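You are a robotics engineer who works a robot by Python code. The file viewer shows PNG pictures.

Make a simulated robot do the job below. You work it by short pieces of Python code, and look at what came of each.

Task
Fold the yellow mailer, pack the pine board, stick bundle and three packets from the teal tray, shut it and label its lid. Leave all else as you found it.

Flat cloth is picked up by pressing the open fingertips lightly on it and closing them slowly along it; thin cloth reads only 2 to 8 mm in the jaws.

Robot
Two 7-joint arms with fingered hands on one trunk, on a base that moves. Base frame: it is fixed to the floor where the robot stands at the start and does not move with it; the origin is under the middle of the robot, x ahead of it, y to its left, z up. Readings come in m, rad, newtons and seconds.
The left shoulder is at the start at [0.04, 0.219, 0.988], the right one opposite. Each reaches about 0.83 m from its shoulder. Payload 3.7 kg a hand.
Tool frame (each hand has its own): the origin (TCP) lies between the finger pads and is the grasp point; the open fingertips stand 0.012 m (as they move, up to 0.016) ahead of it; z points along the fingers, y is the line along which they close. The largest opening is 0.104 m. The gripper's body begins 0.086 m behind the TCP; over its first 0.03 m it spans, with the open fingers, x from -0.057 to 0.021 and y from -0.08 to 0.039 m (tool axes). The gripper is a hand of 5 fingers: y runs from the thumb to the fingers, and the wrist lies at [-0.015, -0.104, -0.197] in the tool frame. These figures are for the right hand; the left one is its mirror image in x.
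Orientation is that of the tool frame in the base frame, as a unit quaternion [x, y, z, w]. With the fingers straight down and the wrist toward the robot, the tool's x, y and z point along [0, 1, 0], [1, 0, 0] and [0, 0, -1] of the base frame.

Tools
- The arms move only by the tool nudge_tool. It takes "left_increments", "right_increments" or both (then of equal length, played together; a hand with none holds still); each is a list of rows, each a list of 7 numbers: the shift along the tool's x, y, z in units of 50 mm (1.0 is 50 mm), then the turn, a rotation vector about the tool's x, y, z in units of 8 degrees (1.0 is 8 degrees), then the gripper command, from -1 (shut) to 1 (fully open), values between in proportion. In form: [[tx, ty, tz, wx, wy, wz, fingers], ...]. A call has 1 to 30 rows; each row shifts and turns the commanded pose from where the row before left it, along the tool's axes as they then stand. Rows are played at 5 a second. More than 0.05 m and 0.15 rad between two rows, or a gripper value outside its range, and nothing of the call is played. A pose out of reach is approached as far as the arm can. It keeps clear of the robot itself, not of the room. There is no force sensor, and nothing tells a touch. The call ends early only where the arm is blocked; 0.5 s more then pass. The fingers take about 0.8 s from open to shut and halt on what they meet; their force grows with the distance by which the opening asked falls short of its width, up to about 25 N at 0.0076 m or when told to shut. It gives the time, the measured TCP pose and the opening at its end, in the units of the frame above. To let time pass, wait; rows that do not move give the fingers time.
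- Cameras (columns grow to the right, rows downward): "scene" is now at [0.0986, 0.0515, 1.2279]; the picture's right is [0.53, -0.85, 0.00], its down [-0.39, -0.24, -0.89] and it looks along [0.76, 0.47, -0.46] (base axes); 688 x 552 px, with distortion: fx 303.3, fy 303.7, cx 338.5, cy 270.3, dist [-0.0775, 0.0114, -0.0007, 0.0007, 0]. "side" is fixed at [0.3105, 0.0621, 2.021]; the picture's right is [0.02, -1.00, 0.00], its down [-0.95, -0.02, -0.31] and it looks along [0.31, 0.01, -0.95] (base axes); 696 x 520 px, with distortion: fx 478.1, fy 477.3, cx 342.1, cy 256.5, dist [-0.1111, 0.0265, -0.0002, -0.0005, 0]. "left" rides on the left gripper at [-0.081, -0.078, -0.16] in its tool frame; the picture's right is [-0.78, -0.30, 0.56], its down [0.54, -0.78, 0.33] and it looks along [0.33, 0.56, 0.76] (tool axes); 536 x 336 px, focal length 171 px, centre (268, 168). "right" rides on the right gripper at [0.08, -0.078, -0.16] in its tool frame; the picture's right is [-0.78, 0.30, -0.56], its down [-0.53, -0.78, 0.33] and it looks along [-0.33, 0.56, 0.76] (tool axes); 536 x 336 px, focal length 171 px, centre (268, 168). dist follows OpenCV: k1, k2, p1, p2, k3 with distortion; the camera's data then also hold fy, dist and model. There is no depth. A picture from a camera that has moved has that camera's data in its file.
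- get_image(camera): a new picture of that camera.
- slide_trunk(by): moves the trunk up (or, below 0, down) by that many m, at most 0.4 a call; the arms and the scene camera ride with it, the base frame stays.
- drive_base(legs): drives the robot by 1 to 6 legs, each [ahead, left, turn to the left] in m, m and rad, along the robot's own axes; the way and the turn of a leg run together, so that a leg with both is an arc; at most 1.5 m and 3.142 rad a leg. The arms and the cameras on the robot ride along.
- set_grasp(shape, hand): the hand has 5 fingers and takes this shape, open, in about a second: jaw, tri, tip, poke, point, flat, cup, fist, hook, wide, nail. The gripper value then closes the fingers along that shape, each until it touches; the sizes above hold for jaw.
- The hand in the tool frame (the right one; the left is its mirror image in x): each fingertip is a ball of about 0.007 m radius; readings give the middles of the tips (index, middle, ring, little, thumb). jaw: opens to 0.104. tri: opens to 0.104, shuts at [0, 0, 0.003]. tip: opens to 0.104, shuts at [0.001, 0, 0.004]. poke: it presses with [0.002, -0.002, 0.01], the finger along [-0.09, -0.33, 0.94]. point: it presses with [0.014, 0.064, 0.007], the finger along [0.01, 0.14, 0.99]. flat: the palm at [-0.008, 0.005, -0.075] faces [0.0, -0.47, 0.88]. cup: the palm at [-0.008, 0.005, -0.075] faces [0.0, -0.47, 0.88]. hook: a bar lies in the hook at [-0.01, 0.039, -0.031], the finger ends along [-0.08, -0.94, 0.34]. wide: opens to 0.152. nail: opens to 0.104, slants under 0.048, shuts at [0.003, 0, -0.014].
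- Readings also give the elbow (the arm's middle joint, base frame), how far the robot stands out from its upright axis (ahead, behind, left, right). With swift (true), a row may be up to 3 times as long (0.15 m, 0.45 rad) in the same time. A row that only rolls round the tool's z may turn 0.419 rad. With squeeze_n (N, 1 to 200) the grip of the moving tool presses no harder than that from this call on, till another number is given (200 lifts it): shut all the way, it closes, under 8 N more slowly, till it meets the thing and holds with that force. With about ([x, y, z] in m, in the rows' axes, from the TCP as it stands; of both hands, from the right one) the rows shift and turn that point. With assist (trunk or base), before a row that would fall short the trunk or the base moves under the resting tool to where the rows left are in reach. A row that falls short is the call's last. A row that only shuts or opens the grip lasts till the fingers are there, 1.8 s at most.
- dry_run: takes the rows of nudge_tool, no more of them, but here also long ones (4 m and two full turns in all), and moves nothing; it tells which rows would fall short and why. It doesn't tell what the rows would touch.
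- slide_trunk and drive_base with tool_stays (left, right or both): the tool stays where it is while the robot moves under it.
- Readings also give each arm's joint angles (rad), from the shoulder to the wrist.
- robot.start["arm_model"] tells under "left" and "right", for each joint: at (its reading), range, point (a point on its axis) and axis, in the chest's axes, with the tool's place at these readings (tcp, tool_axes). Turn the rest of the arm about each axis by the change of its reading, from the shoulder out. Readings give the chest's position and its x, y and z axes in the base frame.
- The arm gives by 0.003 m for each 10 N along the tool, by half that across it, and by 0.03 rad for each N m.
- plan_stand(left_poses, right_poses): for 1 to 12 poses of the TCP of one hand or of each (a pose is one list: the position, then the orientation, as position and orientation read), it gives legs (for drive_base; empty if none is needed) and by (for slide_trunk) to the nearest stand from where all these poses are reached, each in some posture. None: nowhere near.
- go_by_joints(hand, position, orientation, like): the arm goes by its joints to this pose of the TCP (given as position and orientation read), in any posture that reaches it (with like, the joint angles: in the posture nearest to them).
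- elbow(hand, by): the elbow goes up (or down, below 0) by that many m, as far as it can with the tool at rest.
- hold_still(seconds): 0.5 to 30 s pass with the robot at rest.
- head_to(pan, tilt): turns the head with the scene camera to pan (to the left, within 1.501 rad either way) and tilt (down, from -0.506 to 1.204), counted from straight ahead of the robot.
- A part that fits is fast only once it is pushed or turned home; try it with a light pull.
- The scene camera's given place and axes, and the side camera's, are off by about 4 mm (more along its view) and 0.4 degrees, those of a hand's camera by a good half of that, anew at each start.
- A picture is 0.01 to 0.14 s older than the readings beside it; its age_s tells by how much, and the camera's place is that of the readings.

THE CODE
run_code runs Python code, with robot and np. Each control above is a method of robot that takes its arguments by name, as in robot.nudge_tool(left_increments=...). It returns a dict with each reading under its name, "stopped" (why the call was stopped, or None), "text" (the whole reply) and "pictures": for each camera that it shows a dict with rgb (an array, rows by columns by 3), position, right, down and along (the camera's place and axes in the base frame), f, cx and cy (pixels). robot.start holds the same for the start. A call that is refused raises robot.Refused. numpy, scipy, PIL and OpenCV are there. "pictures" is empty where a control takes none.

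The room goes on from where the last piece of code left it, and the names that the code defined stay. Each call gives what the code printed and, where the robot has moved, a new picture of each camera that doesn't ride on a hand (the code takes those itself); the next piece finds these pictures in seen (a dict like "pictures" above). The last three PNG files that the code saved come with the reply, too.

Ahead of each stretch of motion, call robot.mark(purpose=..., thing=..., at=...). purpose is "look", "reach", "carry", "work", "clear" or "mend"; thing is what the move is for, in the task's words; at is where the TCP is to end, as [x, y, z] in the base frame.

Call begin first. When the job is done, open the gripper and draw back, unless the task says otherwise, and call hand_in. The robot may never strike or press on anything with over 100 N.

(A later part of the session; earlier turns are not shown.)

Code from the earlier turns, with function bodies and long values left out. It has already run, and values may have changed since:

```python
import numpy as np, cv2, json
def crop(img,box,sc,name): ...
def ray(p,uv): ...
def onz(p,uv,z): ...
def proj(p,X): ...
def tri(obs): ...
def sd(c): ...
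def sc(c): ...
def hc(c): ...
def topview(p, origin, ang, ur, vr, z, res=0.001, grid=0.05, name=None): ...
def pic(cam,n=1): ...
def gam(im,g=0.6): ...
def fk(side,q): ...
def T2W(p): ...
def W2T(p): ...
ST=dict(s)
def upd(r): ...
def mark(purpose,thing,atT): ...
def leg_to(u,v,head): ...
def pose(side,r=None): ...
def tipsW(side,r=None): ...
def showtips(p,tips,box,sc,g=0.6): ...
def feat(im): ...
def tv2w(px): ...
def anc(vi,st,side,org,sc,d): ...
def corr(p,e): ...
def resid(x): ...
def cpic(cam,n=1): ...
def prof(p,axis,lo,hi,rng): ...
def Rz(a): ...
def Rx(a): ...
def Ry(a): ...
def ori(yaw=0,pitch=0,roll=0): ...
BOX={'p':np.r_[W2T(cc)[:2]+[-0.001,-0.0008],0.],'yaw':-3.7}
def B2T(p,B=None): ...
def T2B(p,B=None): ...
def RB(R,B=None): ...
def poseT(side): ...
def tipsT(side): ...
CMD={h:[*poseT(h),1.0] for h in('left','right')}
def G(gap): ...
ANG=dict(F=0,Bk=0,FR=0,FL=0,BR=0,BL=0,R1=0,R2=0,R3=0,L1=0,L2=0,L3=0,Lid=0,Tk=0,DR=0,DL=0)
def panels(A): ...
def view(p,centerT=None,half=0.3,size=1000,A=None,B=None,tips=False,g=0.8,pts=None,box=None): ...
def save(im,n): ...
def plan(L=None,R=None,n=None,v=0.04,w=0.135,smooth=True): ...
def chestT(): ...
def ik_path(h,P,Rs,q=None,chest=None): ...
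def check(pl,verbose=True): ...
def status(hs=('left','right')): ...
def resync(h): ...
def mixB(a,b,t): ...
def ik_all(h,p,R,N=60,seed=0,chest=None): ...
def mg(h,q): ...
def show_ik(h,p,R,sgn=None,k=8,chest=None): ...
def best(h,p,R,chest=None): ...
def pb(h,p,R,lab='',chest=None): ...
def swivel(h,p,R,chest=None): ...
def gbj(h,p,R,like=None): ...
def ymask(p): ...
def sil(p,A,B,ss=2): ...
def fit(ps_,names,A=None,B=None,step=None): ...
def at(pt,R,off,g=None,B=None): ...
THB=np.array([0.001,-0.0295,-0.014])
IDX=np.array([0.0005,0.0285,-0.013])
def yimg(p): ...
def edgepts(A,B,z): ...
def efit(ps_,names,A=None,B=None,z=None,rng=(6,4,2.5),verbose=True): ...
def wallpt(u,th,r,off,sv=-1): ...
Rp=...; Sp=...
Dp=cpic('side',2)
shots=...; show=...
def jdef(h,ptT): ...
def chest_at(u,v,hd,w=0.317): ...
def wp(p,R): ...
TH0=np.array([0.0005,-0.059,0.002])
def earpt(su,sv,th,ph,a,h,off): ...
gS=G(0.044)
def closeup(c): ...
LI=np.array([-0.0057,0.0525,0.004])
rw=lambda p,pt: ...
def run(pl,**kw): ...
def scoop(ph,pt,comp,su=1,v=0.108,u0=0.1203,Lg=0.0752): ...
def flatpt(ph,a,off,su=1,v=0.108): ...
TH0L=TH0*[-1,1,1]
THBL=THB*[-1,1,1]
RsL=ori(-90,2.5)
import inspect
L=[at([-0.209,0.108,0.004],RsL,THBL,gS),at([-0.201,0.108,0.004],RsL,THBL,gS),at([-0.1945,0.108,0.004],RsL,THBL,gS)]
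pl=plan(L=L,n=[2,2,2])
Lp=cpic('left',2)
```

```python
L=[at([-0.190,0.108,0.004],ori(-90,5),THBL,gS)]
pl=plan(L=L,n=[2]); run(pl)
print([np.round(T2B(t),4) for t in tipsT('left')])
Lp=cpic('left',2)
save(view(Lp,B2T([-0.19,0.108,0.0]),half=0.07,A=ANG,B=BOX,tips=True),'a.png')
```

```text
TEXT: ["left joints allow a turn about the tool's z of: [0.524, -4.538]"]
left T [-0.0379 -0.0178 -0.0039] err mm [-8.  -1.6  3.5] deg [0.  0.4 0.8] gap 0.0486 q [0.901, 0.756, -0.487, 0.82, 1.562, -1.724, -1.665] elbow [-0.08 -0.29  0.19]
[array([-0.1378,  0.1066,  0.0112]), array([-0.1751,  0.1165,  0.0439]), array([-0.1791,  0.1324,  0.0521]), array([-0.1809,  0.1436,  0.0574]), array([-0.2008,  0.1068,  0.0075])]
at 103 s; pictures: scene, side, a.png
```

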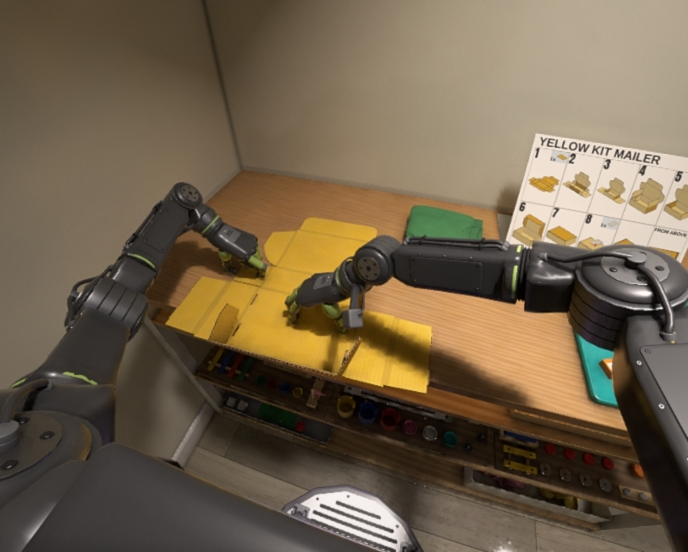

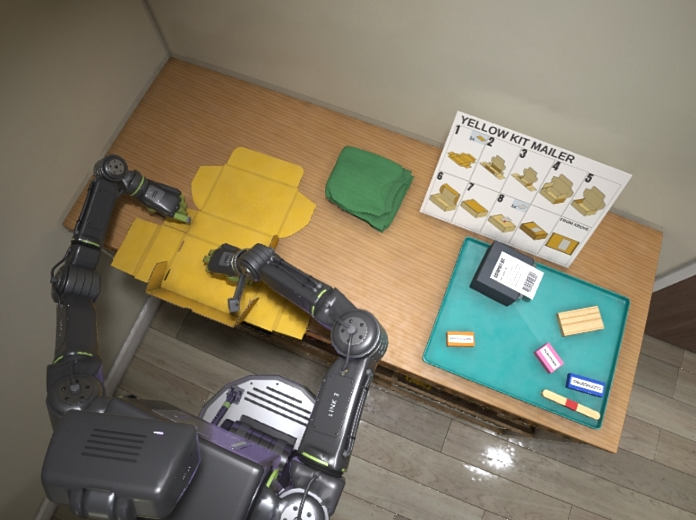

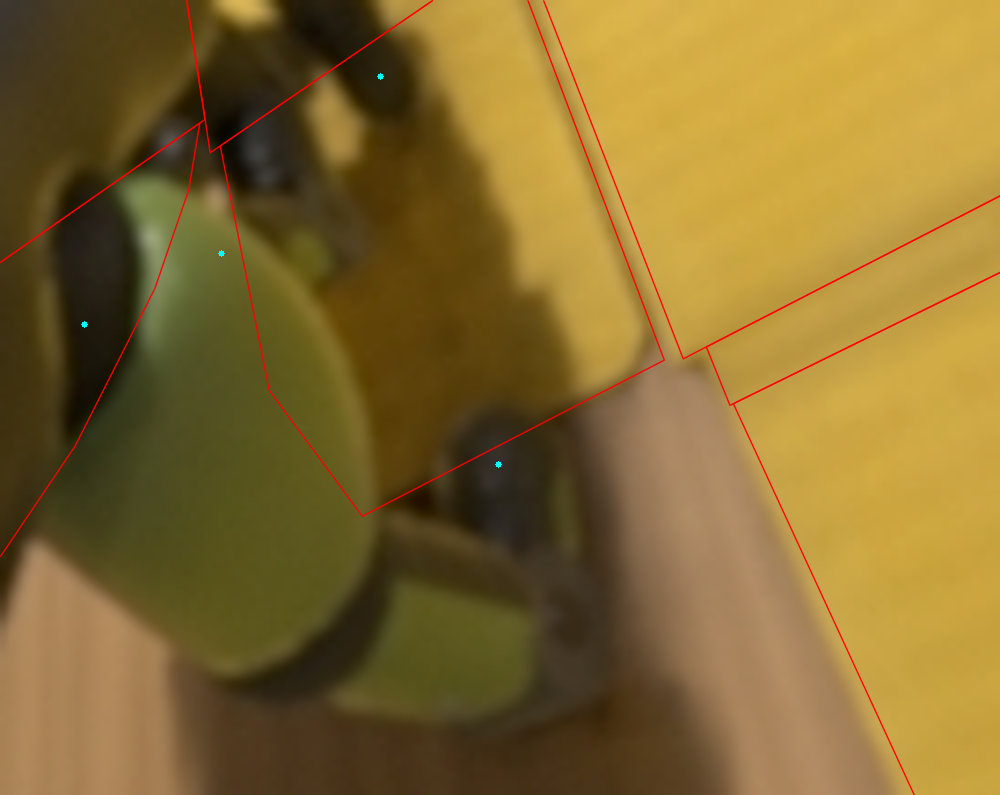

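```python
L=[at(scoop(ph,pt,c,-1),ori(-90,pt),THBL,gS) for ph,pt,c in [(5,8,.0095),(14,15,.009),(26,23,.008),(40,32,.007)]]
pl=plan(L=L,n=[2,2,2,2]); check(pl); run(pl)
print([np.round(T2B(t),4) for t in tipsT('left')])
shots(1)
A=dict(ANG); A['BL']=40
show(A,BOX,'L')
```

```text
left 8 rows; ik err 0.0002 q end [ 1.14  0.66 -0.48  0.23  1.8  -1.97 -1.93] elbow min u,w -0.073 0.182 max v -0.247 wrist min u,w -0.212 0.164
dry: every row is in reach
TEXT: ["left joints allow a turn about the tool's z of: [0.0, -4.189]"]
left T [-0.0229 -0.0156  0.0553] err mm [-4.7  0.1  3.4] deg [-0.2  0.3  0.1] gap 0.0433 q [1.152, 0.653, -0.393, 0.22, 1.705, -1.986, -1.927] elbow [-0.05 -0.24  0.23]
[array([-0.1354,  0.108 ,  0.0824]), array([-0.1808,  0.1188,  0.0935]), array([-0.188 ,  0.1343,  0.1   ]), array([-0.1919,  0.1455,  0.1039]), array([-0.1851,  0.1074,  0.0545])]
at 106 s; pictures: scene, side, a.png
```

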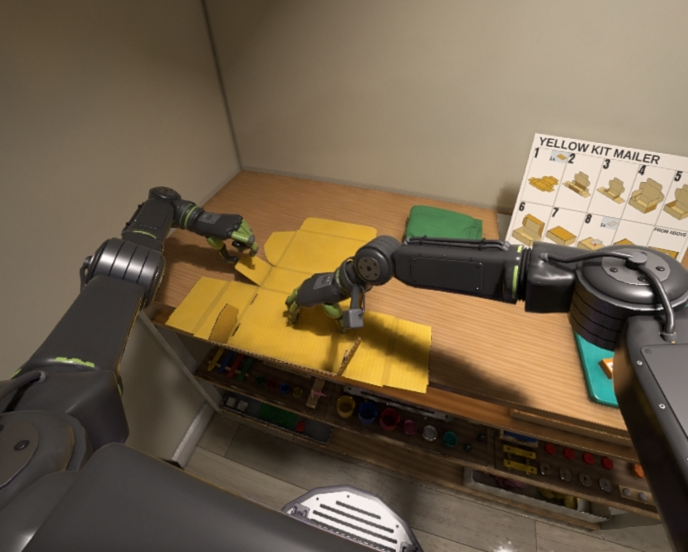

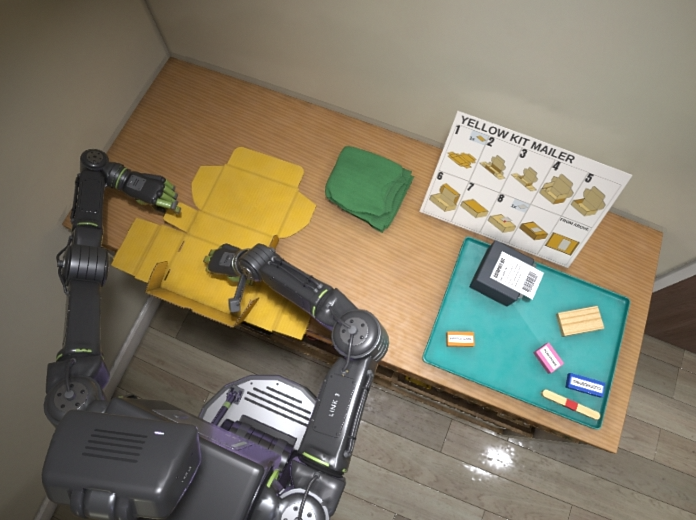

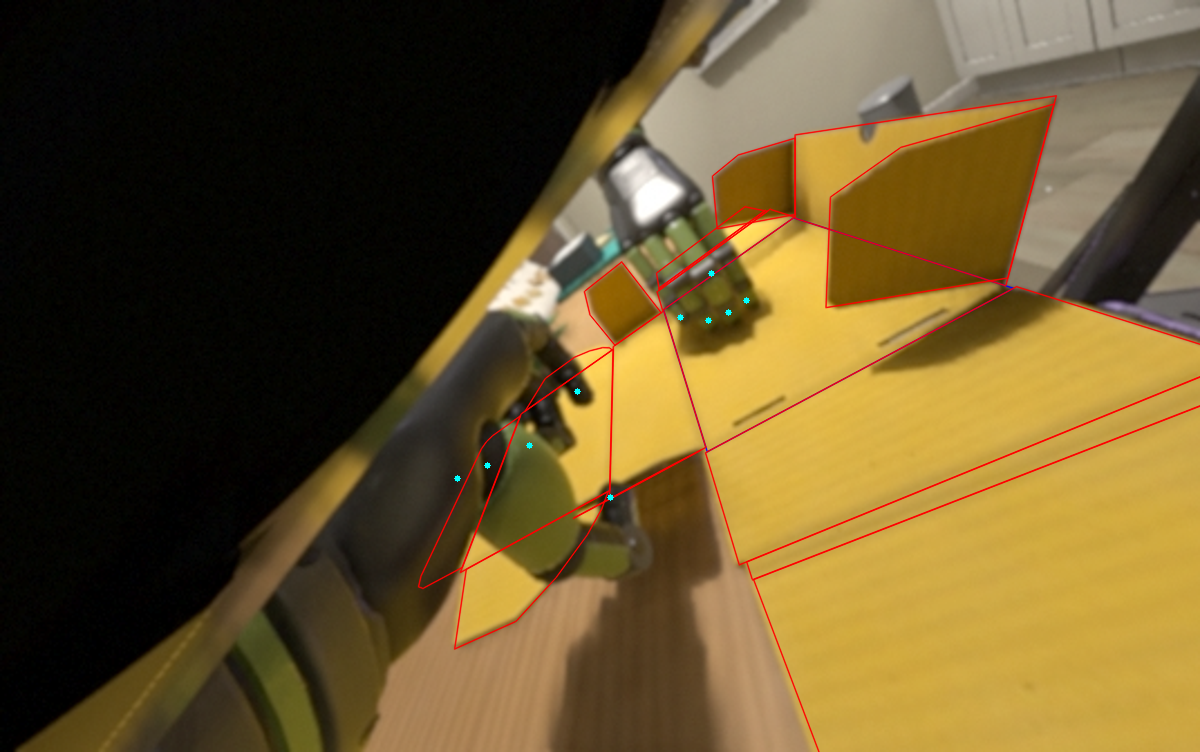

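```python
def Lrest(pts):
    L=[]
    for kind,ph,pt,a,c in pts:
        if kind=='s': L.append(at(scoop(ph,pt,c,-1),ori(-90,pt),THBL,gS))
        else: L.append(at(flatpt(ph,a,c,-1),ori(-90,pt),THBL,gS))
    return L
seq=[('s',56,35,0,.008),('s',72,37,0,.009),('f',95,37,.063,.007),('f',122,33,.061,.008),('f',150,24,.060,.009),('f',173,14,.059,.0095),('f',140,22,.062,.0095),('f',105,28,.066,.0095)]
L=Lrest(seq)
pl=plan(L=L,n=[2,2,2,2,2,2,2,2]); check(pl)
for p,R,g in L: pb('left',p,R)
print([ (j['range']) for j in robot.start['arm_model']['left']['joints']] if 'joints' in robot.start['arm_model']['left'] else robot.start['arm_model']['left'])
```

```text
left 16 rows; ik err 0.0002 q end [ 0.83  0.62 -0.15  0.91  1.7  -1.86 -1.49] elbow min u,w -0.056 0.127 max v -0.245 wrist min u,w -0.212 0.164
dry: every row is in reach
 (array([ 1.2 ,  0.78, -1.31,  0.41,  2.64, -1.82, -1.91]), np.float64(0.18), array([-0.08, -0.26,  0.24]))
 (array([ 1.15,  0.82, -1.16,  0.55,  2.58, -1.77, -1.84]), np.float64(0.24), array([-0.08, -0.27,  0.23]))
 (array([ 1.05,  0.83, -0.99,  0.72,  2.49, -1.68, -1.75]), np.float64(0.33), array([-0.09, -0.29,  0.21]))
 (array([ 1.01,  0.85, -0.98,  0.89,  2.42, -1.55, -1.68]), np.float64(0.44), array([-0.09, -0.29,  0.21]))
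 (array([ 1.01,  0.86, -1.02,  1.03,  2.29, -1.41, -1.59]), np.float64(0.58), array([-0.09, -0.3 ,  0.21]))
 (array([ 1.04,  0.85, -1.09,  1.12,  2.13, -1.32, -1.49]), np.float64(0.68), array([-0.09, -0.29,  0.21]))
 (array([ 1.04,  0.88, -1.03,  1.06,  2.26, -1.42, -1.56]), np.float64(0.59), array([-0.1 , -0.3 ,  0.22]))
 (array([ 1.06,  0.88, -1.  ,  0.91,  2.36, -1.56, -1.64]), np.float64(0.45), array([-0.1 , -0.3 ,  0.22]))
{'at': [0.73391, 2.00102, 0.04992, 2.07607, 2.01394, -1.4865, 0.47717], 'range': [[-1.15192, 2.96706], [-0.40143, 2.56563], [-2.56563, 2.56563], [0.03491, 2.51327], [-2.86234, 2.86234], [-2.00713, 2.00713], [-3.00197, 3.00197]], 'point': [[0.04, 0.1485, 0.0009], [0.04, 0.217, 0.0011], [0.0134, 0.3034, 0.0307], [-0.0344, 0.5046, 0.114], [0.0386, 0.4773, 0.1697], [0.1894, 0.3858, 0.2621], [0.2225, 0.386, 0.2182]], 'axis': [[0.0, -1.0, -0.0022], [0.7425, -0.0015, 0.6698], [0.2794, -0.9082, -0.3117], [0.6451, 0.418, -0.6397], [-0.7576, 0.4592, -0.4639], [-0.3668, -0.8873, -0.2795], [-0.6019, -0.0027, 0.7986]], 'slides': [False, False, False, False, False, False, False], 'tcp': [0.2939, 0.3715, 0.0648], 'tool_axes': [[0.0, 1.0, 0.0034], [1.0, 0.0, 0.0001], [0.0001, 0.0034, -1.0]]}
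at 106 s; pictures: scene, side
```

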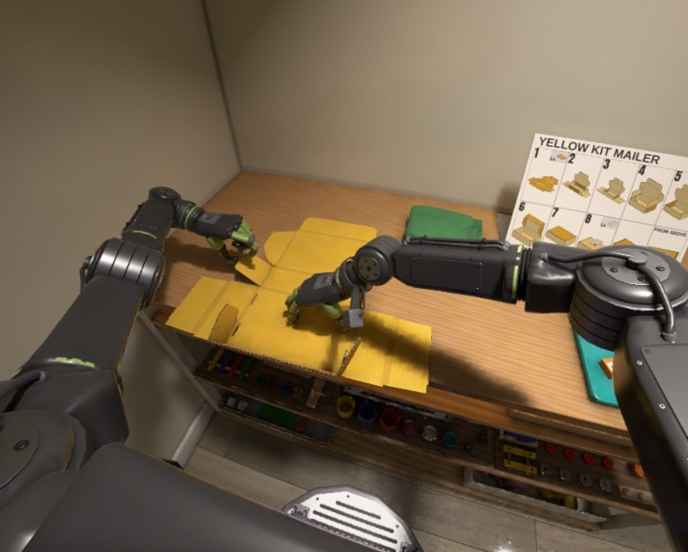

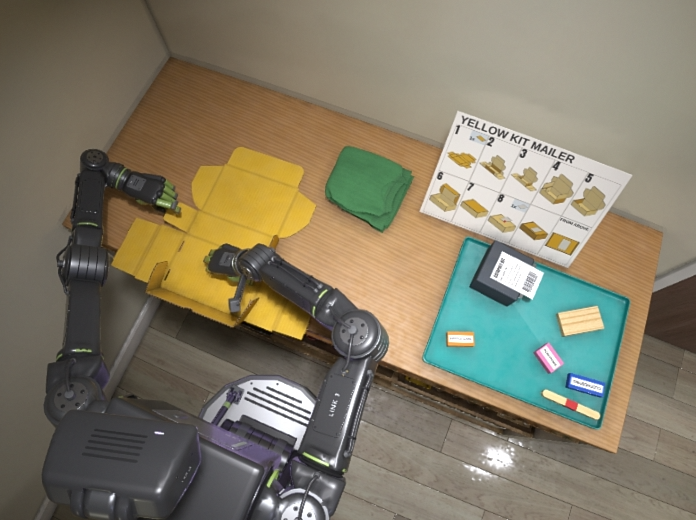

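```python
pl=plan(L=L[:6],n=[2,2,2,2,2,2]); run(pl)
print([np.round(T2B(t),4) for t in tipsT('left')])
shots(1)
A=dict(ANG); A['BL']=172
show(A,BOX,'LS')
```

```text
TEXT: ["left joints allow a turn about the tool's z of: [1.571, -4.014]"]
left T [ 0.097  -0.0112  0.0102] err mm [-1.6 -0.1 -1.5] deg [-0.1  0.   0.2] gap 0.0436 q [0.77, 0.649, -0.431, 1.131, 1.655, -1.611, -1.389] elbow [-0.05 -0.29  0.14]
[array([-0.008 ,  0.1076,  0.0308]), array([-0.0479,  0.1184,  0.0552]), array([-0.0528,  0.1339,  0.0636]), array([-0.0553,  0.1451,  0.0685]), array([-0.0644,  0.1075,  0.0175])]
at 109 s; pictures: scene, side, a.png, b.png
```

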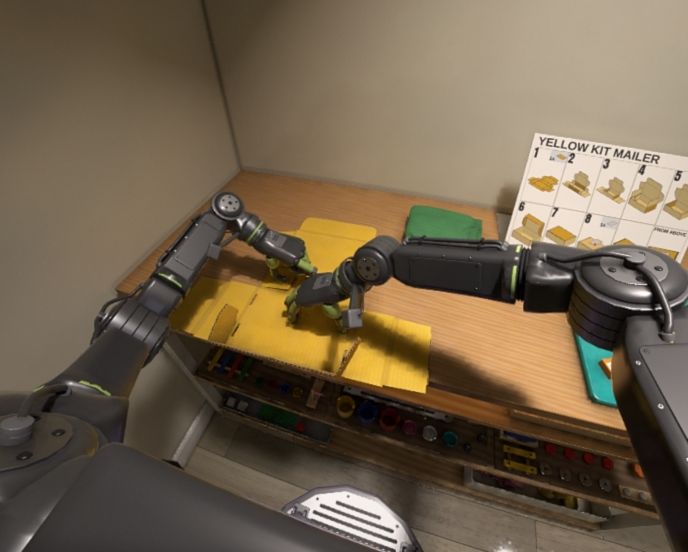

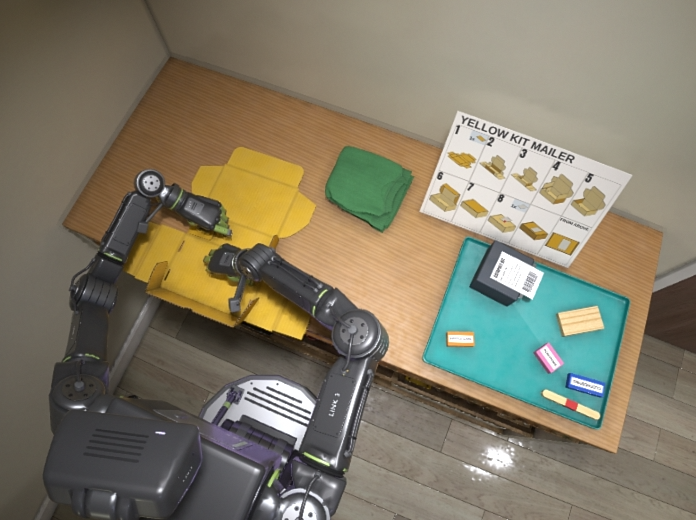

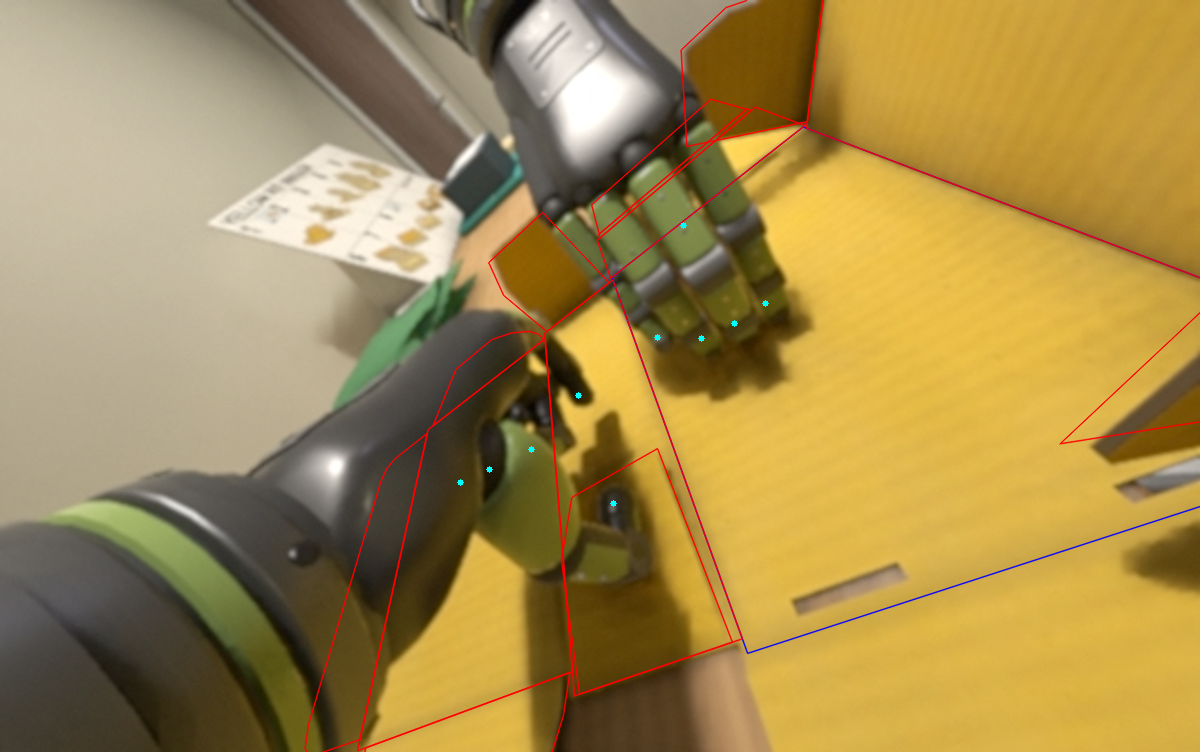

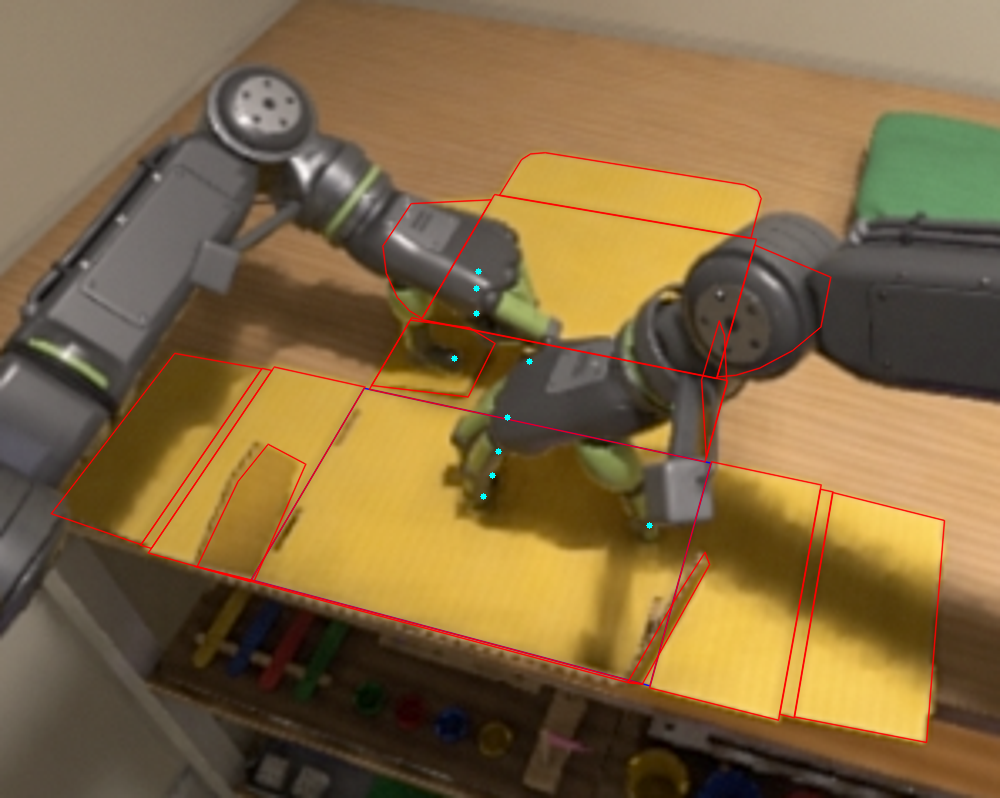

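```python
for r in (20,):
    R=ori(90,0,r); print(np.round(R,2), R@np.array([-0.015,-0.104,-0.197]))
P=panels(ANG); print(type(P)); 
for k in P:
    try: print(k, np.round(np.array(P[k])*1000,1).tolist())
    except Exception as e: print(k)
A0={k:0 for k in ANG}
P=panels(A0)
print(np.round(np.array(P['BR'])*1000,1).tolist() if 'BR' in P else P.keys())
```

```text
[[-0.   -1.   -0.  ]
 [-0.94  0.   -0.34]
 [ 0.34  0.   -0.94]] [0.104      0.08147336 0.17998914]
<class 'dict'>
base [[-124.3, -79.3, 0.0], [124.3, -79.3, 0.0], [124.3, 79.3, 0.0], [-124.3, 79.3, 0.0]]
F [[-120.3, -79.3, 0.0], [120.3, -79.3, 0.0], [120.3, -110.3, 66.4], [-120.3, -110.3, 66.4]]
FR [[120.3, -80.9, 3.4], [142.3, -15.7, 33.7], [142.3, -37.7, 80.9], [134.8, -65.3, 82.3], [120.3, -109.2, 64.1]]
FL [[-120.3, -80.9, 3.4], [-112.4, -13.1, 35.0], [-112.4, -35.1, 82.1], [-115.1, -63.5, 83.2], [-120.3, -109.2, 64.1]]
Bk [[-120.3, 79.3, 0.0], [120.3, 79.3, 0.0], [120.3, 152.6, 0.0], [-120.3, 152.6, 0.0]]
BR [[120.3, 83.0, 0.0], [113.7, 83.0, 74.9], [113.7, 135.0, 74.9], [116.0, 148.0, 49.5], [120.3, 150.0, 0.0]]
BL [[-120.3, 83.0, 0.0], [-195.5, 83.0, 0.0], [-195.5, 135.0, 0.0], [-170.0, 148.0, 0.0], [-120.3, 150.0, 0.0]]
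Lid [[-112.5, 152.6, 0.0], [112.5, 152.6, 0.0], [112.5, 307.4, 0.0], [-112.5, 307.4, 0.0]]
Tk [[-108.0, 307.4, 0.0], [108.0, 307.4, 0.0], [107.0, 360.0, 0.0], [102.0, 370.0, 0.0], [90.0, 375.0, 0.0], [-90.0, 375.0, 0.0], [-102.0, 370.0, 0.0], [-107.0, 360.0, 0.0]]
DR [[112.5, 154.0, 0.0], [125.0, 159.0, 0.0], [140.0, 170.0, 0.0], [160.0, 193.0, 0.0], [176.5, 222.0, 0.0], [176.5, 278.0, 0.0], [112.5, 300.0, 0.0]]
R1 [[124.3, -80.5, 0.0], [196.5, -80.5, 0.0], [196.5, 80.5, 0.0], [124.3, 80.5, 0.0]]
R2 [[196.5, -77.0, 0.0], [204.5, -77.0, 0.0], [204.5, 77.0, 0.0], [196.5, 77.0, 0.0]]
R3 [[204.5, -76.5, 0.0], [275.5, -73.0, 0.0], [275.5, 73.0, 0.0], [204.5, 76.5, 0.0]]
DL [[-112.5, 154.0, 0.0], [-125.0, 159.0, 0.0], [-140.0, 170.0, 0.0], [-160.0, 193.0, 0.0], [-176.5, 222.0, 0.0], [-176.5, 278.0, 0.0], [-112.5, 300.0, 0.0]]
L1 [[-124.3, -80.5, 0.0], [-196.5, -80.5, 0.0], [-196.5, 80.5, 0.0], [-124.3, 80.5, 0.0]]
L2 [[-196.5, -77.0, 0.0], [-204.5, -77.0, 0.0], [-204.5, 77.0, 0.0], [-196.5, 77.0, 0.0]]
L3 [[-204.5, -76.5, 0.0], [-275.5, -73.0, 0.0], [-275.5, 73.0, 0.0], [-204.5, 76.5, 0.0]]
[[120.3, 83.0, 0.0], [195.5, 83.0, 0.0], [195.5, 135.0, 0.0], [170.0, 148.0, 0.0], [120.3, 150.0, 0.0]]
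at 109 s; pictures: none, as the robot has not moved
```

```python
def bpt(u,th,a,h):
    # point on a back ear standing at 90 deg, back wall raised by th
    t=np.radians(th); return np.array([u,0.0793+h*np.cos(t)-a*np.sin(t),0.0015+h*np.sin(t)+a*np.cos(t)])
Z0=np.zeros(3)
for th,rl,pt in [(0,20,0),(0,12,0),(0,5,0),(30,0,0),(60,-15,0),(90,-30,0),(90,-40,0)]:
    p,R,g=at(bpt(0.1203,th,0.058,0.028),ori(90,pt,rl),Z0,0); pb('right',p,R,f'R th{th} roll{rl}')
    print('   wrist dist',np.linalg.norm(wp(p,R)-np.array([0.57,-0.486,0.317])) if True else '')
for yaw in (-30,-10,10,25):
    p,R,g=at([-0.045,0.0,0.003],ori(yaw,0,0),Z0,0); pb('left',p,R,f'L hold yaw{yaw}')
WM=np.array([0.0195,0.083,-0.013])
for yaw,pt in ((25,5),(15,5),(25,15),(-10,5),(0,5)):
    p,R,g=at([-0.118,0.05,0.078],ori(yaw,pt,0),WM,0); pb('left',p,R,f'L clamp yaw{yaw} p{pt}'); print('   thumb',np.round(T2B(p+R@np.array([0,-0.083,-0.013])),3))
```

```text
R th0 roll20 (array([ 1.42, -0.31, -1.37,  0.13,  2.03, -1.5 , -1.11]), np.float64(0.09), array([ 0.46, -0.19,  0.28]))
Traceback (most recent call last):
  File "code66", line 7, in <module>
    print('   wrist dist',np.linalg.norm(wp(p,R)-np.array([0.57,-0.486,0.317])) if True else '')
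                                         ~~~~~~~^~~~~~~~~~~~~~~~~~~~~~~~~~~~~~
ValueError: operands could not be broadcast together with shapes (7,) (3,)
at 109 s; pictures: none, as the robot has not moved
```

```python
for th,rl,pt in [(0,12,0),(0,5,0),(30,0,0),(60,-15,0),(90,-30,0),(90,-40,0)]:
    p,R,g=at(bpt(0.1203,th,0.058,0.028),ori(90,pt,rl),Z0,0); pb('right',p,R,f'R th{th} roll{rl}')
for yaw in (-30,-10,10,25):
    p,R,g=at([-0.045,0.0,0.003],ori(yaw,0,0),Z0,0); pb('left',p,R,f'L hold yaw{yaw}')
WM=np.array([0.0195,0.083,-0.013])
for yaw,pt in ((25,5),(15,5),(25,15),(-10,5),(0,5)):
    p,R,g=at([-0.118,0.05,0.078],ori(yaw,pt,0),WM,0); pb('left',p,R,f'L clamp yaw{yaw} p{pt}'); print('   thumb',np.round(T2B(p+R@np.array([0,-0.083,-0.013])),3))
```

```text
R th0 roll12 (array([ 1.38, -0.06, -1.39,  0.7 ,  1.93, -1.29, -0.89]), np.float64(0.34), array([ 0.54, -0.17,  0.26]))
R th0 roll5 (array([ 1.38,  0.03, -1.41,  0.92,  1.84, -1.16, -0.81]), np.float64(0.44), array([ 0.57, -0.17,  0.26]))
R th30 roll0 (array([ 1.4 ,  0.16, -1.48,  1.26,  1.74, -1.03, -0.62]), np.float64(0.56), array([ 0.61, -0.17,  0.26]))
R th60 roll-15 (array([ 1.4 ,  0.27, -1.58,  1.65,  1.32, -0.84, -0.29]), np.float64(0.68), array([ 0.64, -0.18,  0.26]))
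R th90 roll-30 (array([ 1.47,  0.28, -1.83,  1.88,  0.73, -0.73,  0.21]), np.float64(0.64), array([ 0.65, -0.18,  0.28]))
R th90 roll-40 (array([ 0.69,  0.21, -1.09,  1.95,  0.4 , -1.17, -0.51]), np.float64(0.56), array([ 0.62, -0.28,  0.08]))
L hold yaw-30 (array([ 0.05,  0.58,  0.07,  2.16,  0.81, -1.5 , -0.15]), np.float64(0.35), array([-0.04, -0.45,  0.06]))
L hold yaw-10 (array([ 0.54,  1.25, -0.88,  2.25,  0.66, -1.07,  0.91]), np.float64(0.26), array([-0.16, -0.42,  0.23]))
L hold yaw10 (array([ 0.96,  1.2 , -1.35,  2.29,  0.53, -1.31,  1.43]), np.float64(0.22), array([-0.15, -0.38,  0.25]))
L hold yaw25 (array([ 1.05,  1.11, -1.45,  2.28,  0.53, -1.53,  1.71]), np.float64(0.23), array([-0.14, -0.35,  0.24]))
L clamp yaw25 p5 (array([ 1.13,  1.23, -1.42,  2.44,  0.55, -1.6 ,  1.69]), np.float64(0.07), array([-0.16, -0.37,  0.27]))
   thumb [-0.03  -0.092  0.064]
L clamp yaw15 p5 (array([ 0.45,  1.3 , -0.7 ,  2.47,  0.53, -1.46,  1.37]), np.float64(0.04), array([-0.16, -0.43,  0.24]))
   thumb [-0.056 -0.105  0.064]
L clamp yaw25 p15 (array([ 0.16,  0.9 , -0.49,  2.47,  0.02, -1.72,  1.25]), np.float64(0.04), array([-0.11, -0.44,  0.12]))
   thumb [-0.033 -0.087  0.035]
L clamp yaw-10 p5 (array([-0.07,  1.89, -0.43,  2.37,  0.55, -0.55,  1.31]), np.float64(0.14), array([-0.17, -0.46,  0.41]))
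   thumb [-0.128 -0.116  0.064]
L clamp yaw0 p5 (array([-0.2 ,  1.67, -0.18,  2.44,  0.59, -0.92,  1.31]), np.float64(0.07), array([-0.18, -0.46,  0.34]))
   thumb [-0.098 -0.115  0.064]
at 109 s; pictures: none, as the robot has not moved
```

```python
print([k for k in robot.start.keys()]); print({k:ST[k] for k in ST if 'trunk' in k or 'base' in k})
def chain(R1,R2,R3,s,off=0.0085,su=1):
    a1,a2,a3=np.radians([R1,R1+R2,R1+R2+R3])
    p=np.array([0.1243,0.0015])+0.0722*np.array([np.cos(a1),np.sin(a1)])+0.008*np.array([np.cos(a2),np.sin(a2)])+s*np.array([np.cos(a3),np.sin(a3)])+off*np.array([np.sin(a3),-np.cos(a3)])
    return np.array([su*p[0],p[1]])
def GW(gap): return 2*gap/0.152-1
def tipz(gap):  # z of tip centres in jaw/wide
    return float(np.interp(gap,[0,0.03,0.06,0.09,0.104,0.13,0.152],[0.004,0.007,0.007,0.004,0.003,-0.004,-0.013]))
def fing(gap,x=-0.011): return np.array([x,gap/2+0.007,tipz(gap)])
def thmb(gap): return np.array([0,-gap/2-0.007,tipz(gap)-0.001])
keys={'Rp0':('right',)+at(bpt(0.1203,0,0.058,0.028),ori(90,0,8),Z0,0)[:2],
 'Rp90':('right',)+at(bpt(0.1203,90,0.058,0.028),ori(90,0,-30),Z0,0)[:2],
 'Lhold':('left',)+at([-0.045,0.0,0.003],ori(0,0,0),Z0,0)[:2],
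 'Lpre':('left',)+at([-0.118,0.02,0.10],ori(22,10,0),WM,0)[:2],
 'Lclamp':('left',)+at([-0.118,0.05,0.078],ori(22,5,0),WM,0)[:2],
 'Runder':('right',)+at([0.262,-0.057,-0.013],ori(50,42,0),fing(0.152,-0.028),0)[:2],
 'Rpre':('right',)+at([0.285,-0.085,-0.013],ori(50,42,0),fing(0.152,-0.028),0)[:2],
 'Rmid':('right',)+at([0.15,-0.01,0.12],ori(80,42,0),fing(0.08),0)[:2],
 'Rend':('right',)+at([0.12,-0.01,0.035],ori(90,0,0),Z0,0)[:2]}
for st in [(0.351,-0.526,0.317),(0.351,-0.526,0.39),(0.351,-0.56,0.317),(0.42,-0.526,0.317),(0.40,-0.54,0.35)]:
    ch=chest_at(st[0],st[1],0,st[2]); out=[]
    for k,(h,p,R) in keys.items():
        b=best(h,p,R,ch); out.append(f"{k}:{b[1]:.2f}" if b is not None else f"{k}:--")
    print(st,' '.join(out))
print(chestT())
print(chest_at(0.351,-0.526,0,0.317))
```

```text
['stopped', 'text', 'clock', 'left_position', 'left_orientation', 'left_finger_gap', 'left_shape', 'left_fingertips', 'left_joint angles', 'left_elbow', 'right_position', 'right_orientation', 'right_finger_gap', 'right_shape', 'right_fingertips', 'right_joint angles', 'right_elbow', 'trunk travel left (down, up)', 'robot x, y, heading', 'stands out', 'chest position', 'chest axes', 'head pan, tilt', 'pictures', 'arm_model']
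{'trunk travel left (down, up)': [-0.394, 0.077]}
(0.351, -0.526, 0.317) Rp0:0.00 Rp90:0.00 Lhold:0.00 Lpre:-- Lclamp:0.00 Runder:0.00 Rpre:0.00 Rmid:0.00 Rend:0.00
(0.351, -0.526, 0.39) Rp0:0.00 Rp90:0.00 Lhold:0.00 Lpre:0.00 Lclamp:0.00 Runder:0.00 Rpre:0.00 Rmid:0.00 Rend:0.00
(0.351, -0.56, 0.317) Rp0:0.00 Rp90:0.00 Lhold:0.00 Lpre:0.00 Lclamp:0.00 Runder:0.00 Rpre:0.00 Rmid:0.00 Rend:0.00
(0.42, -0.526, 0.317) Rp0:0.00 Rp90:0.00 Lhold:0.00 Lpre:-- Lclamp:0.00 Runder:0.00 Rpre:0.00 Rmid:0.00 Rend:0.00
(0.4, -0.54, 0.35) Rp0:0.00 Rp90:0.00 Lhold:0.00 Lpre:0.00 Lclamp:0.00 Runder:0.00 Rpre:0.00 Rmid:0.00 Rend:0.00
(array([ 0.35482056, -0.52554882,  0.3167    ]), array([[-3.13277345e-03, -9.99968017e-01, -2.59580208e-04],
       [ 9.99968017e-01, -3.13277345e-03,  1.12330387e-04],
       [-1.00000000e-04, -3.00000000e-04,  1.00000000e+00]]))
(array([ 0.351, -0.526,  0.317]), array([[ 0., -1.,  0.],
       [ 1.,  0.,  0.],
       [ 0.,  0.,  1.]]))
at 109 s; pictures: none, as the robot has not moved
```

```python
print(best('right',keys['Rp0'][1],keys['Rp0'][2]))
def mgs(h,p,R,ch=None):
    b=best(h,p,R,ch)
    return '--' if b is None else f"{mg(h,np.array(b[0])):.2f}"
for st in [(0.355,-0.526,0.317),(0.355,-0.526,0.385),(0.355,-0.56,0.317),(0.40,-0.55,0.35),(0.355,-0.55,0.36)]:
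    ch=chest_at(st[0],st[1],0,st[2])
    print(st,' '.join(f"{k}:{mgs(h,p,R,ch)}" for k,(h,p,R) in keys.items()))
print(ST['stands out'])
```

```text
(array([ 1.37564289e+00, -1.39739611e-03, -1.39767205e+00,  8.38017653e-01,
        1.87708606e+00, -1.21424914e+00, -8.44002024e-01]), np.float64(0.0001755600073756896), array([ 0.55471131, -0.1730952 ,  0.25872214]), array([0.35252482, 0.03955925, 0.2527115 ]))
(0.355, -0.526, 0.317) Rp0:0.39 Rp90:0.64 Lhold:0.23 Lpre:-- Lclamp:0.06 Runder:0.47 Rpre:0.44 Rmid:0.53 Rend:0.67
(0.355, -0.526, 0.385) Rp0:0.34 Rp90:0.70 Lhold:0.36 Lpre:0.02 Lclamp:0.16 Runder:0.50 Rpre:0.48 Rmid:0.67 Rend:0.65
(0.355, -0.56, 0.317) Rp0:0.21 Rp90:0.70 Lhold:0.35 Lpre:0.02 Lclamp:0.17 Runder:0.53 Rpre:0.49 Rmid:0.66 Rend:0.63
(0.4, -0.55, 0.35) Rp0:-- Rp90:0.56 Lhold:0.41 Lpre:0.07 Lclamp:0.21 Runder:0.64 Rpre:0.58 Rmid:0.72 Rend:0.50
(0.355, -0.55, 0.36) Rp0:0.24 Rp90:0.69 Lhold:0.39 Lpre:0.05 Lclamp:0.19 Runder:0.67 Rpre:0.48 Rmid:0.70 Rend:0.63
[0.577, 0.348, 0.479, 0.278]
at 109 s; pictures: none, as the robot has not moved
```

```python
mark('clear','back left ear of the yellow mailer',B2T([-0.09,0.108,0.135]))
pl=plan(L=L[6:8],n=[2,2]); run(pl)
c0=chestT()[0].copy()
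r=upd(robot.slide_trunk(by=0.065))
c1=chestT()[0].copy(); print(c1-c0, r['stopped'])
print('before',CMD['left'][0],CMD['right'][0])
for h in ('left','right'): CMD[h][0]=CMD[h][0]+np.array([0,0,0.065])
status()
shots(2)
A=dict(ANG); A['BL']=95
show(A,BOX,'LS')
```

```text
TEXT: ["left joints allow a turn about the tool's z of: [0.349, -4.712]"]
left T [ 0.0478 -0.0138  0.0696] err mm [-1.9 -0.9  0.4] deg [-0.3 -0.1  0.1] gap 0.0439 q [0.841, 0.691, -0.302, 0.916, 1.843, -1.789, -1.499] elbow [-0.06 -0.29  0.17]
[-0.00208464  0.00390695  0.0648    ] None
before [ 0.04971522 -0.01298931  0.06919803] [ 0.18232486 -0.10427857  0.003     ]
left T [ 0.047  -0.0118  0.1344] err mm [-2.7  1.2  0.2] deg [-0.3 -0.1  0.1] gap 0.044 q [0.838, 0.705, -0.323, 0.935, 1.868, -1.777, -1.492] elbow [-0.07 -0.29  0.23]
right T [ 0.1828 -0.1026  0.0656] err mm [ 0.5  1.7 -2.4] deg [ 0.4  0.1 -0. ] gap 0.0931 q [1.555, -0.023, -1.937, 1.337, 1.894, -0.62, -0.422] elbow [ 0.54 -0.17  0.37]
at 112 s; pictures: scene, side, a.png, b.png
```

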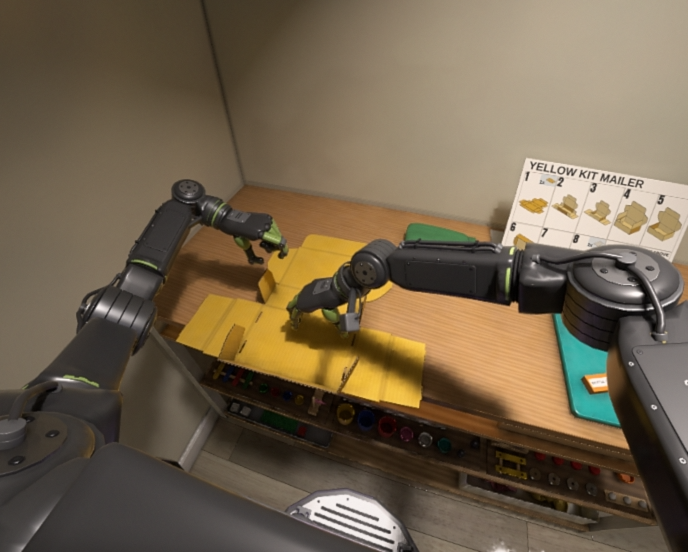

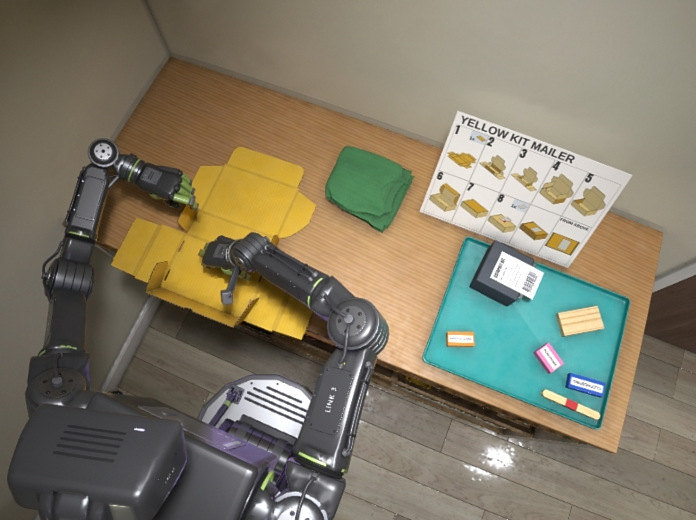

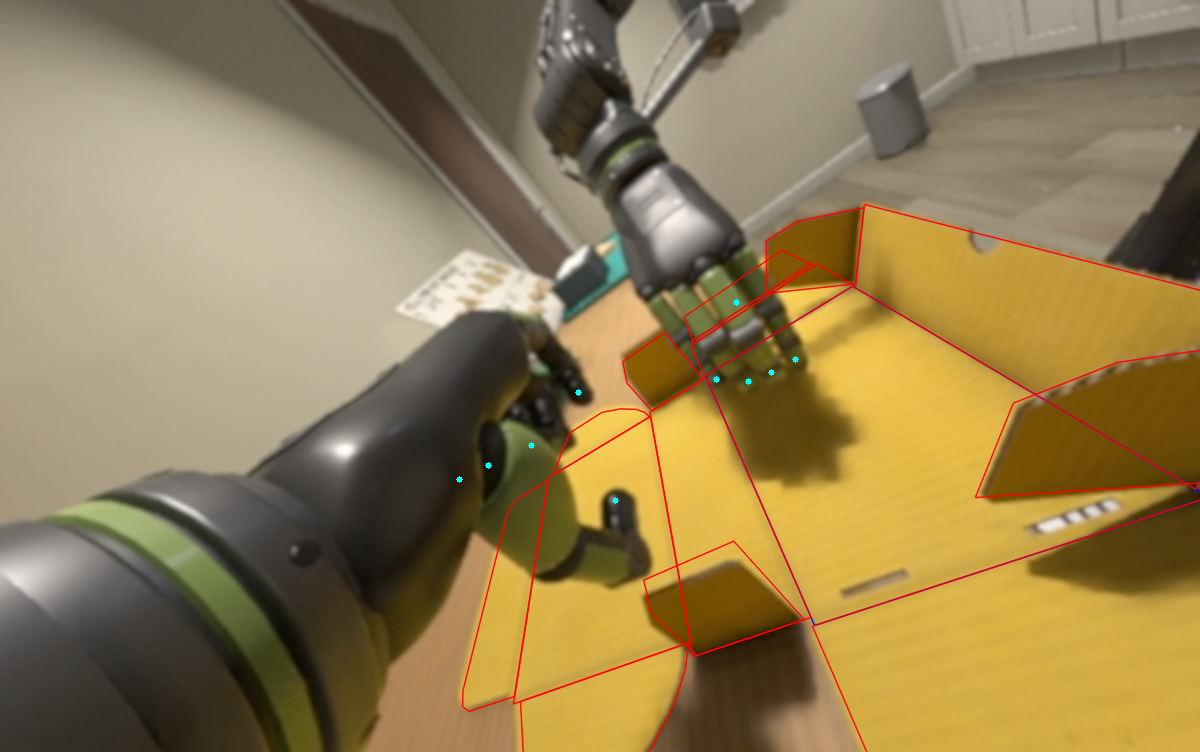

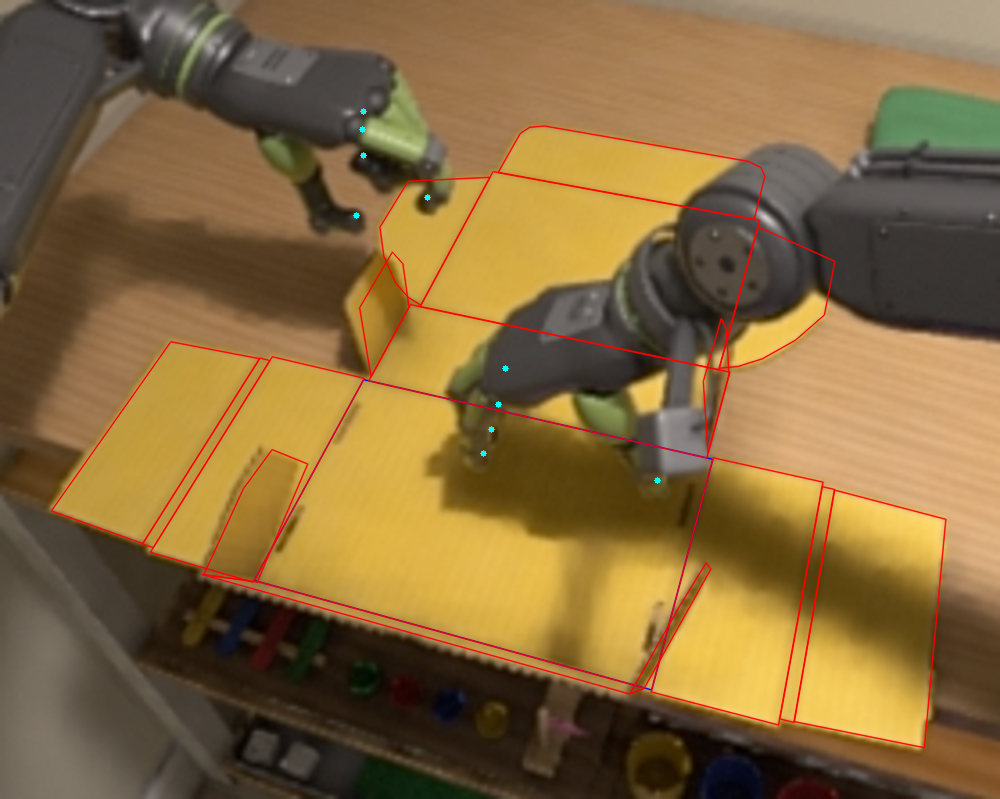

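```python
A=dict(ANG); A['BL']=88; A['FL']=91
res=efit([Lp,Sp,Rp],['u','v','yaw','F','FL','FR','BL','BR'],A=A,B=BOX)
print(res)
```

```text
efit [ 0.1339 -0.1219  0.    ] 2.05 z 0.0015 {'F': 70.2, 'FL': 92.3, 'FR': 72.7, 'BL': 84.3, 'BR': 95.2} n [218, 315, 202] med 0.77
({'F': np.float64(70.22386653515743), 'Bk': 0, 'FR': np.float64(72.6886898549567), 'FL': np.float64(92.28114747793745), 'BR': np.float64(95.17693554940485), 'BL': np.float64(84.34746158382569), 'R1': 0, 'R2': 0, 'R3': 0, 'L1': 0, 'L2': 0, 'L3': 0, 'Lid': 0, 'Tk': 0, 'DR': 0, 'DL': 0}, {'p': array([ 0.13387298, -0.12192016,  0.        ]), 'yaw': np.float64(2.0488871625426963)}, 0.0015)
at 112 s; pictures: none, as the robot has not moved
```

```python
A=dict(ANG); A.update(BL=85,FL=92)
for nm,ps in (('L',[Lp]),('R',[Rp]),('LR',[Lp,Rp]),('S',[Sp]),('D',[Dp])):
    print(nm,end=' '); res=efit(ps,['u','v','yaw','F','FL','FR','BL','BR'],A=A,B=BOX)
show(A,BOX,'LR')
```

```text
L efit [ 0.1348 -0.1167  0.    ] 2.5 z 0.0015 {'F': 63.4, 'FL': 89.9, 'FR': 64.0, 'BL': 84.4, 'BR': 96.7} n [228] med 0.65
R efit [ 0.1335 -0.1166  0.    ] 1.86 z 0.0015 {'F': 66.1, 'FL': 97.9, 'FR': 72.6, 'BL': 87.0, 'BR': 87.7} n [238] med 0.56
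LR efit [ 0.134  -0.1172  0.    ] 2.11 z 0.0015 {'F': 66.4, 'FL': 89.7, 'FR': 73.1, 'BL': 87.1, 'BR': 93.7} n [224, 225] med 0.82
S efit [ 0.133  -0.1224  0.    ] 1.79 z 0.0015 {'F': 68.7, 'FL': 111.7, 'FR': 76.5, 'BL': 85.1, 'BR': 86.4} n [324] med 0.39
D efit [ 0.1332 -0.12    0.    ] 1.87 z 0.0015 {'F': 68.1, 'FL': 104.0, 'FR': 69.7, 'BL': 88.7, 'BR': 86.5} n [267] med 0.44
at 112 s; pictures: a.png, b.png
```

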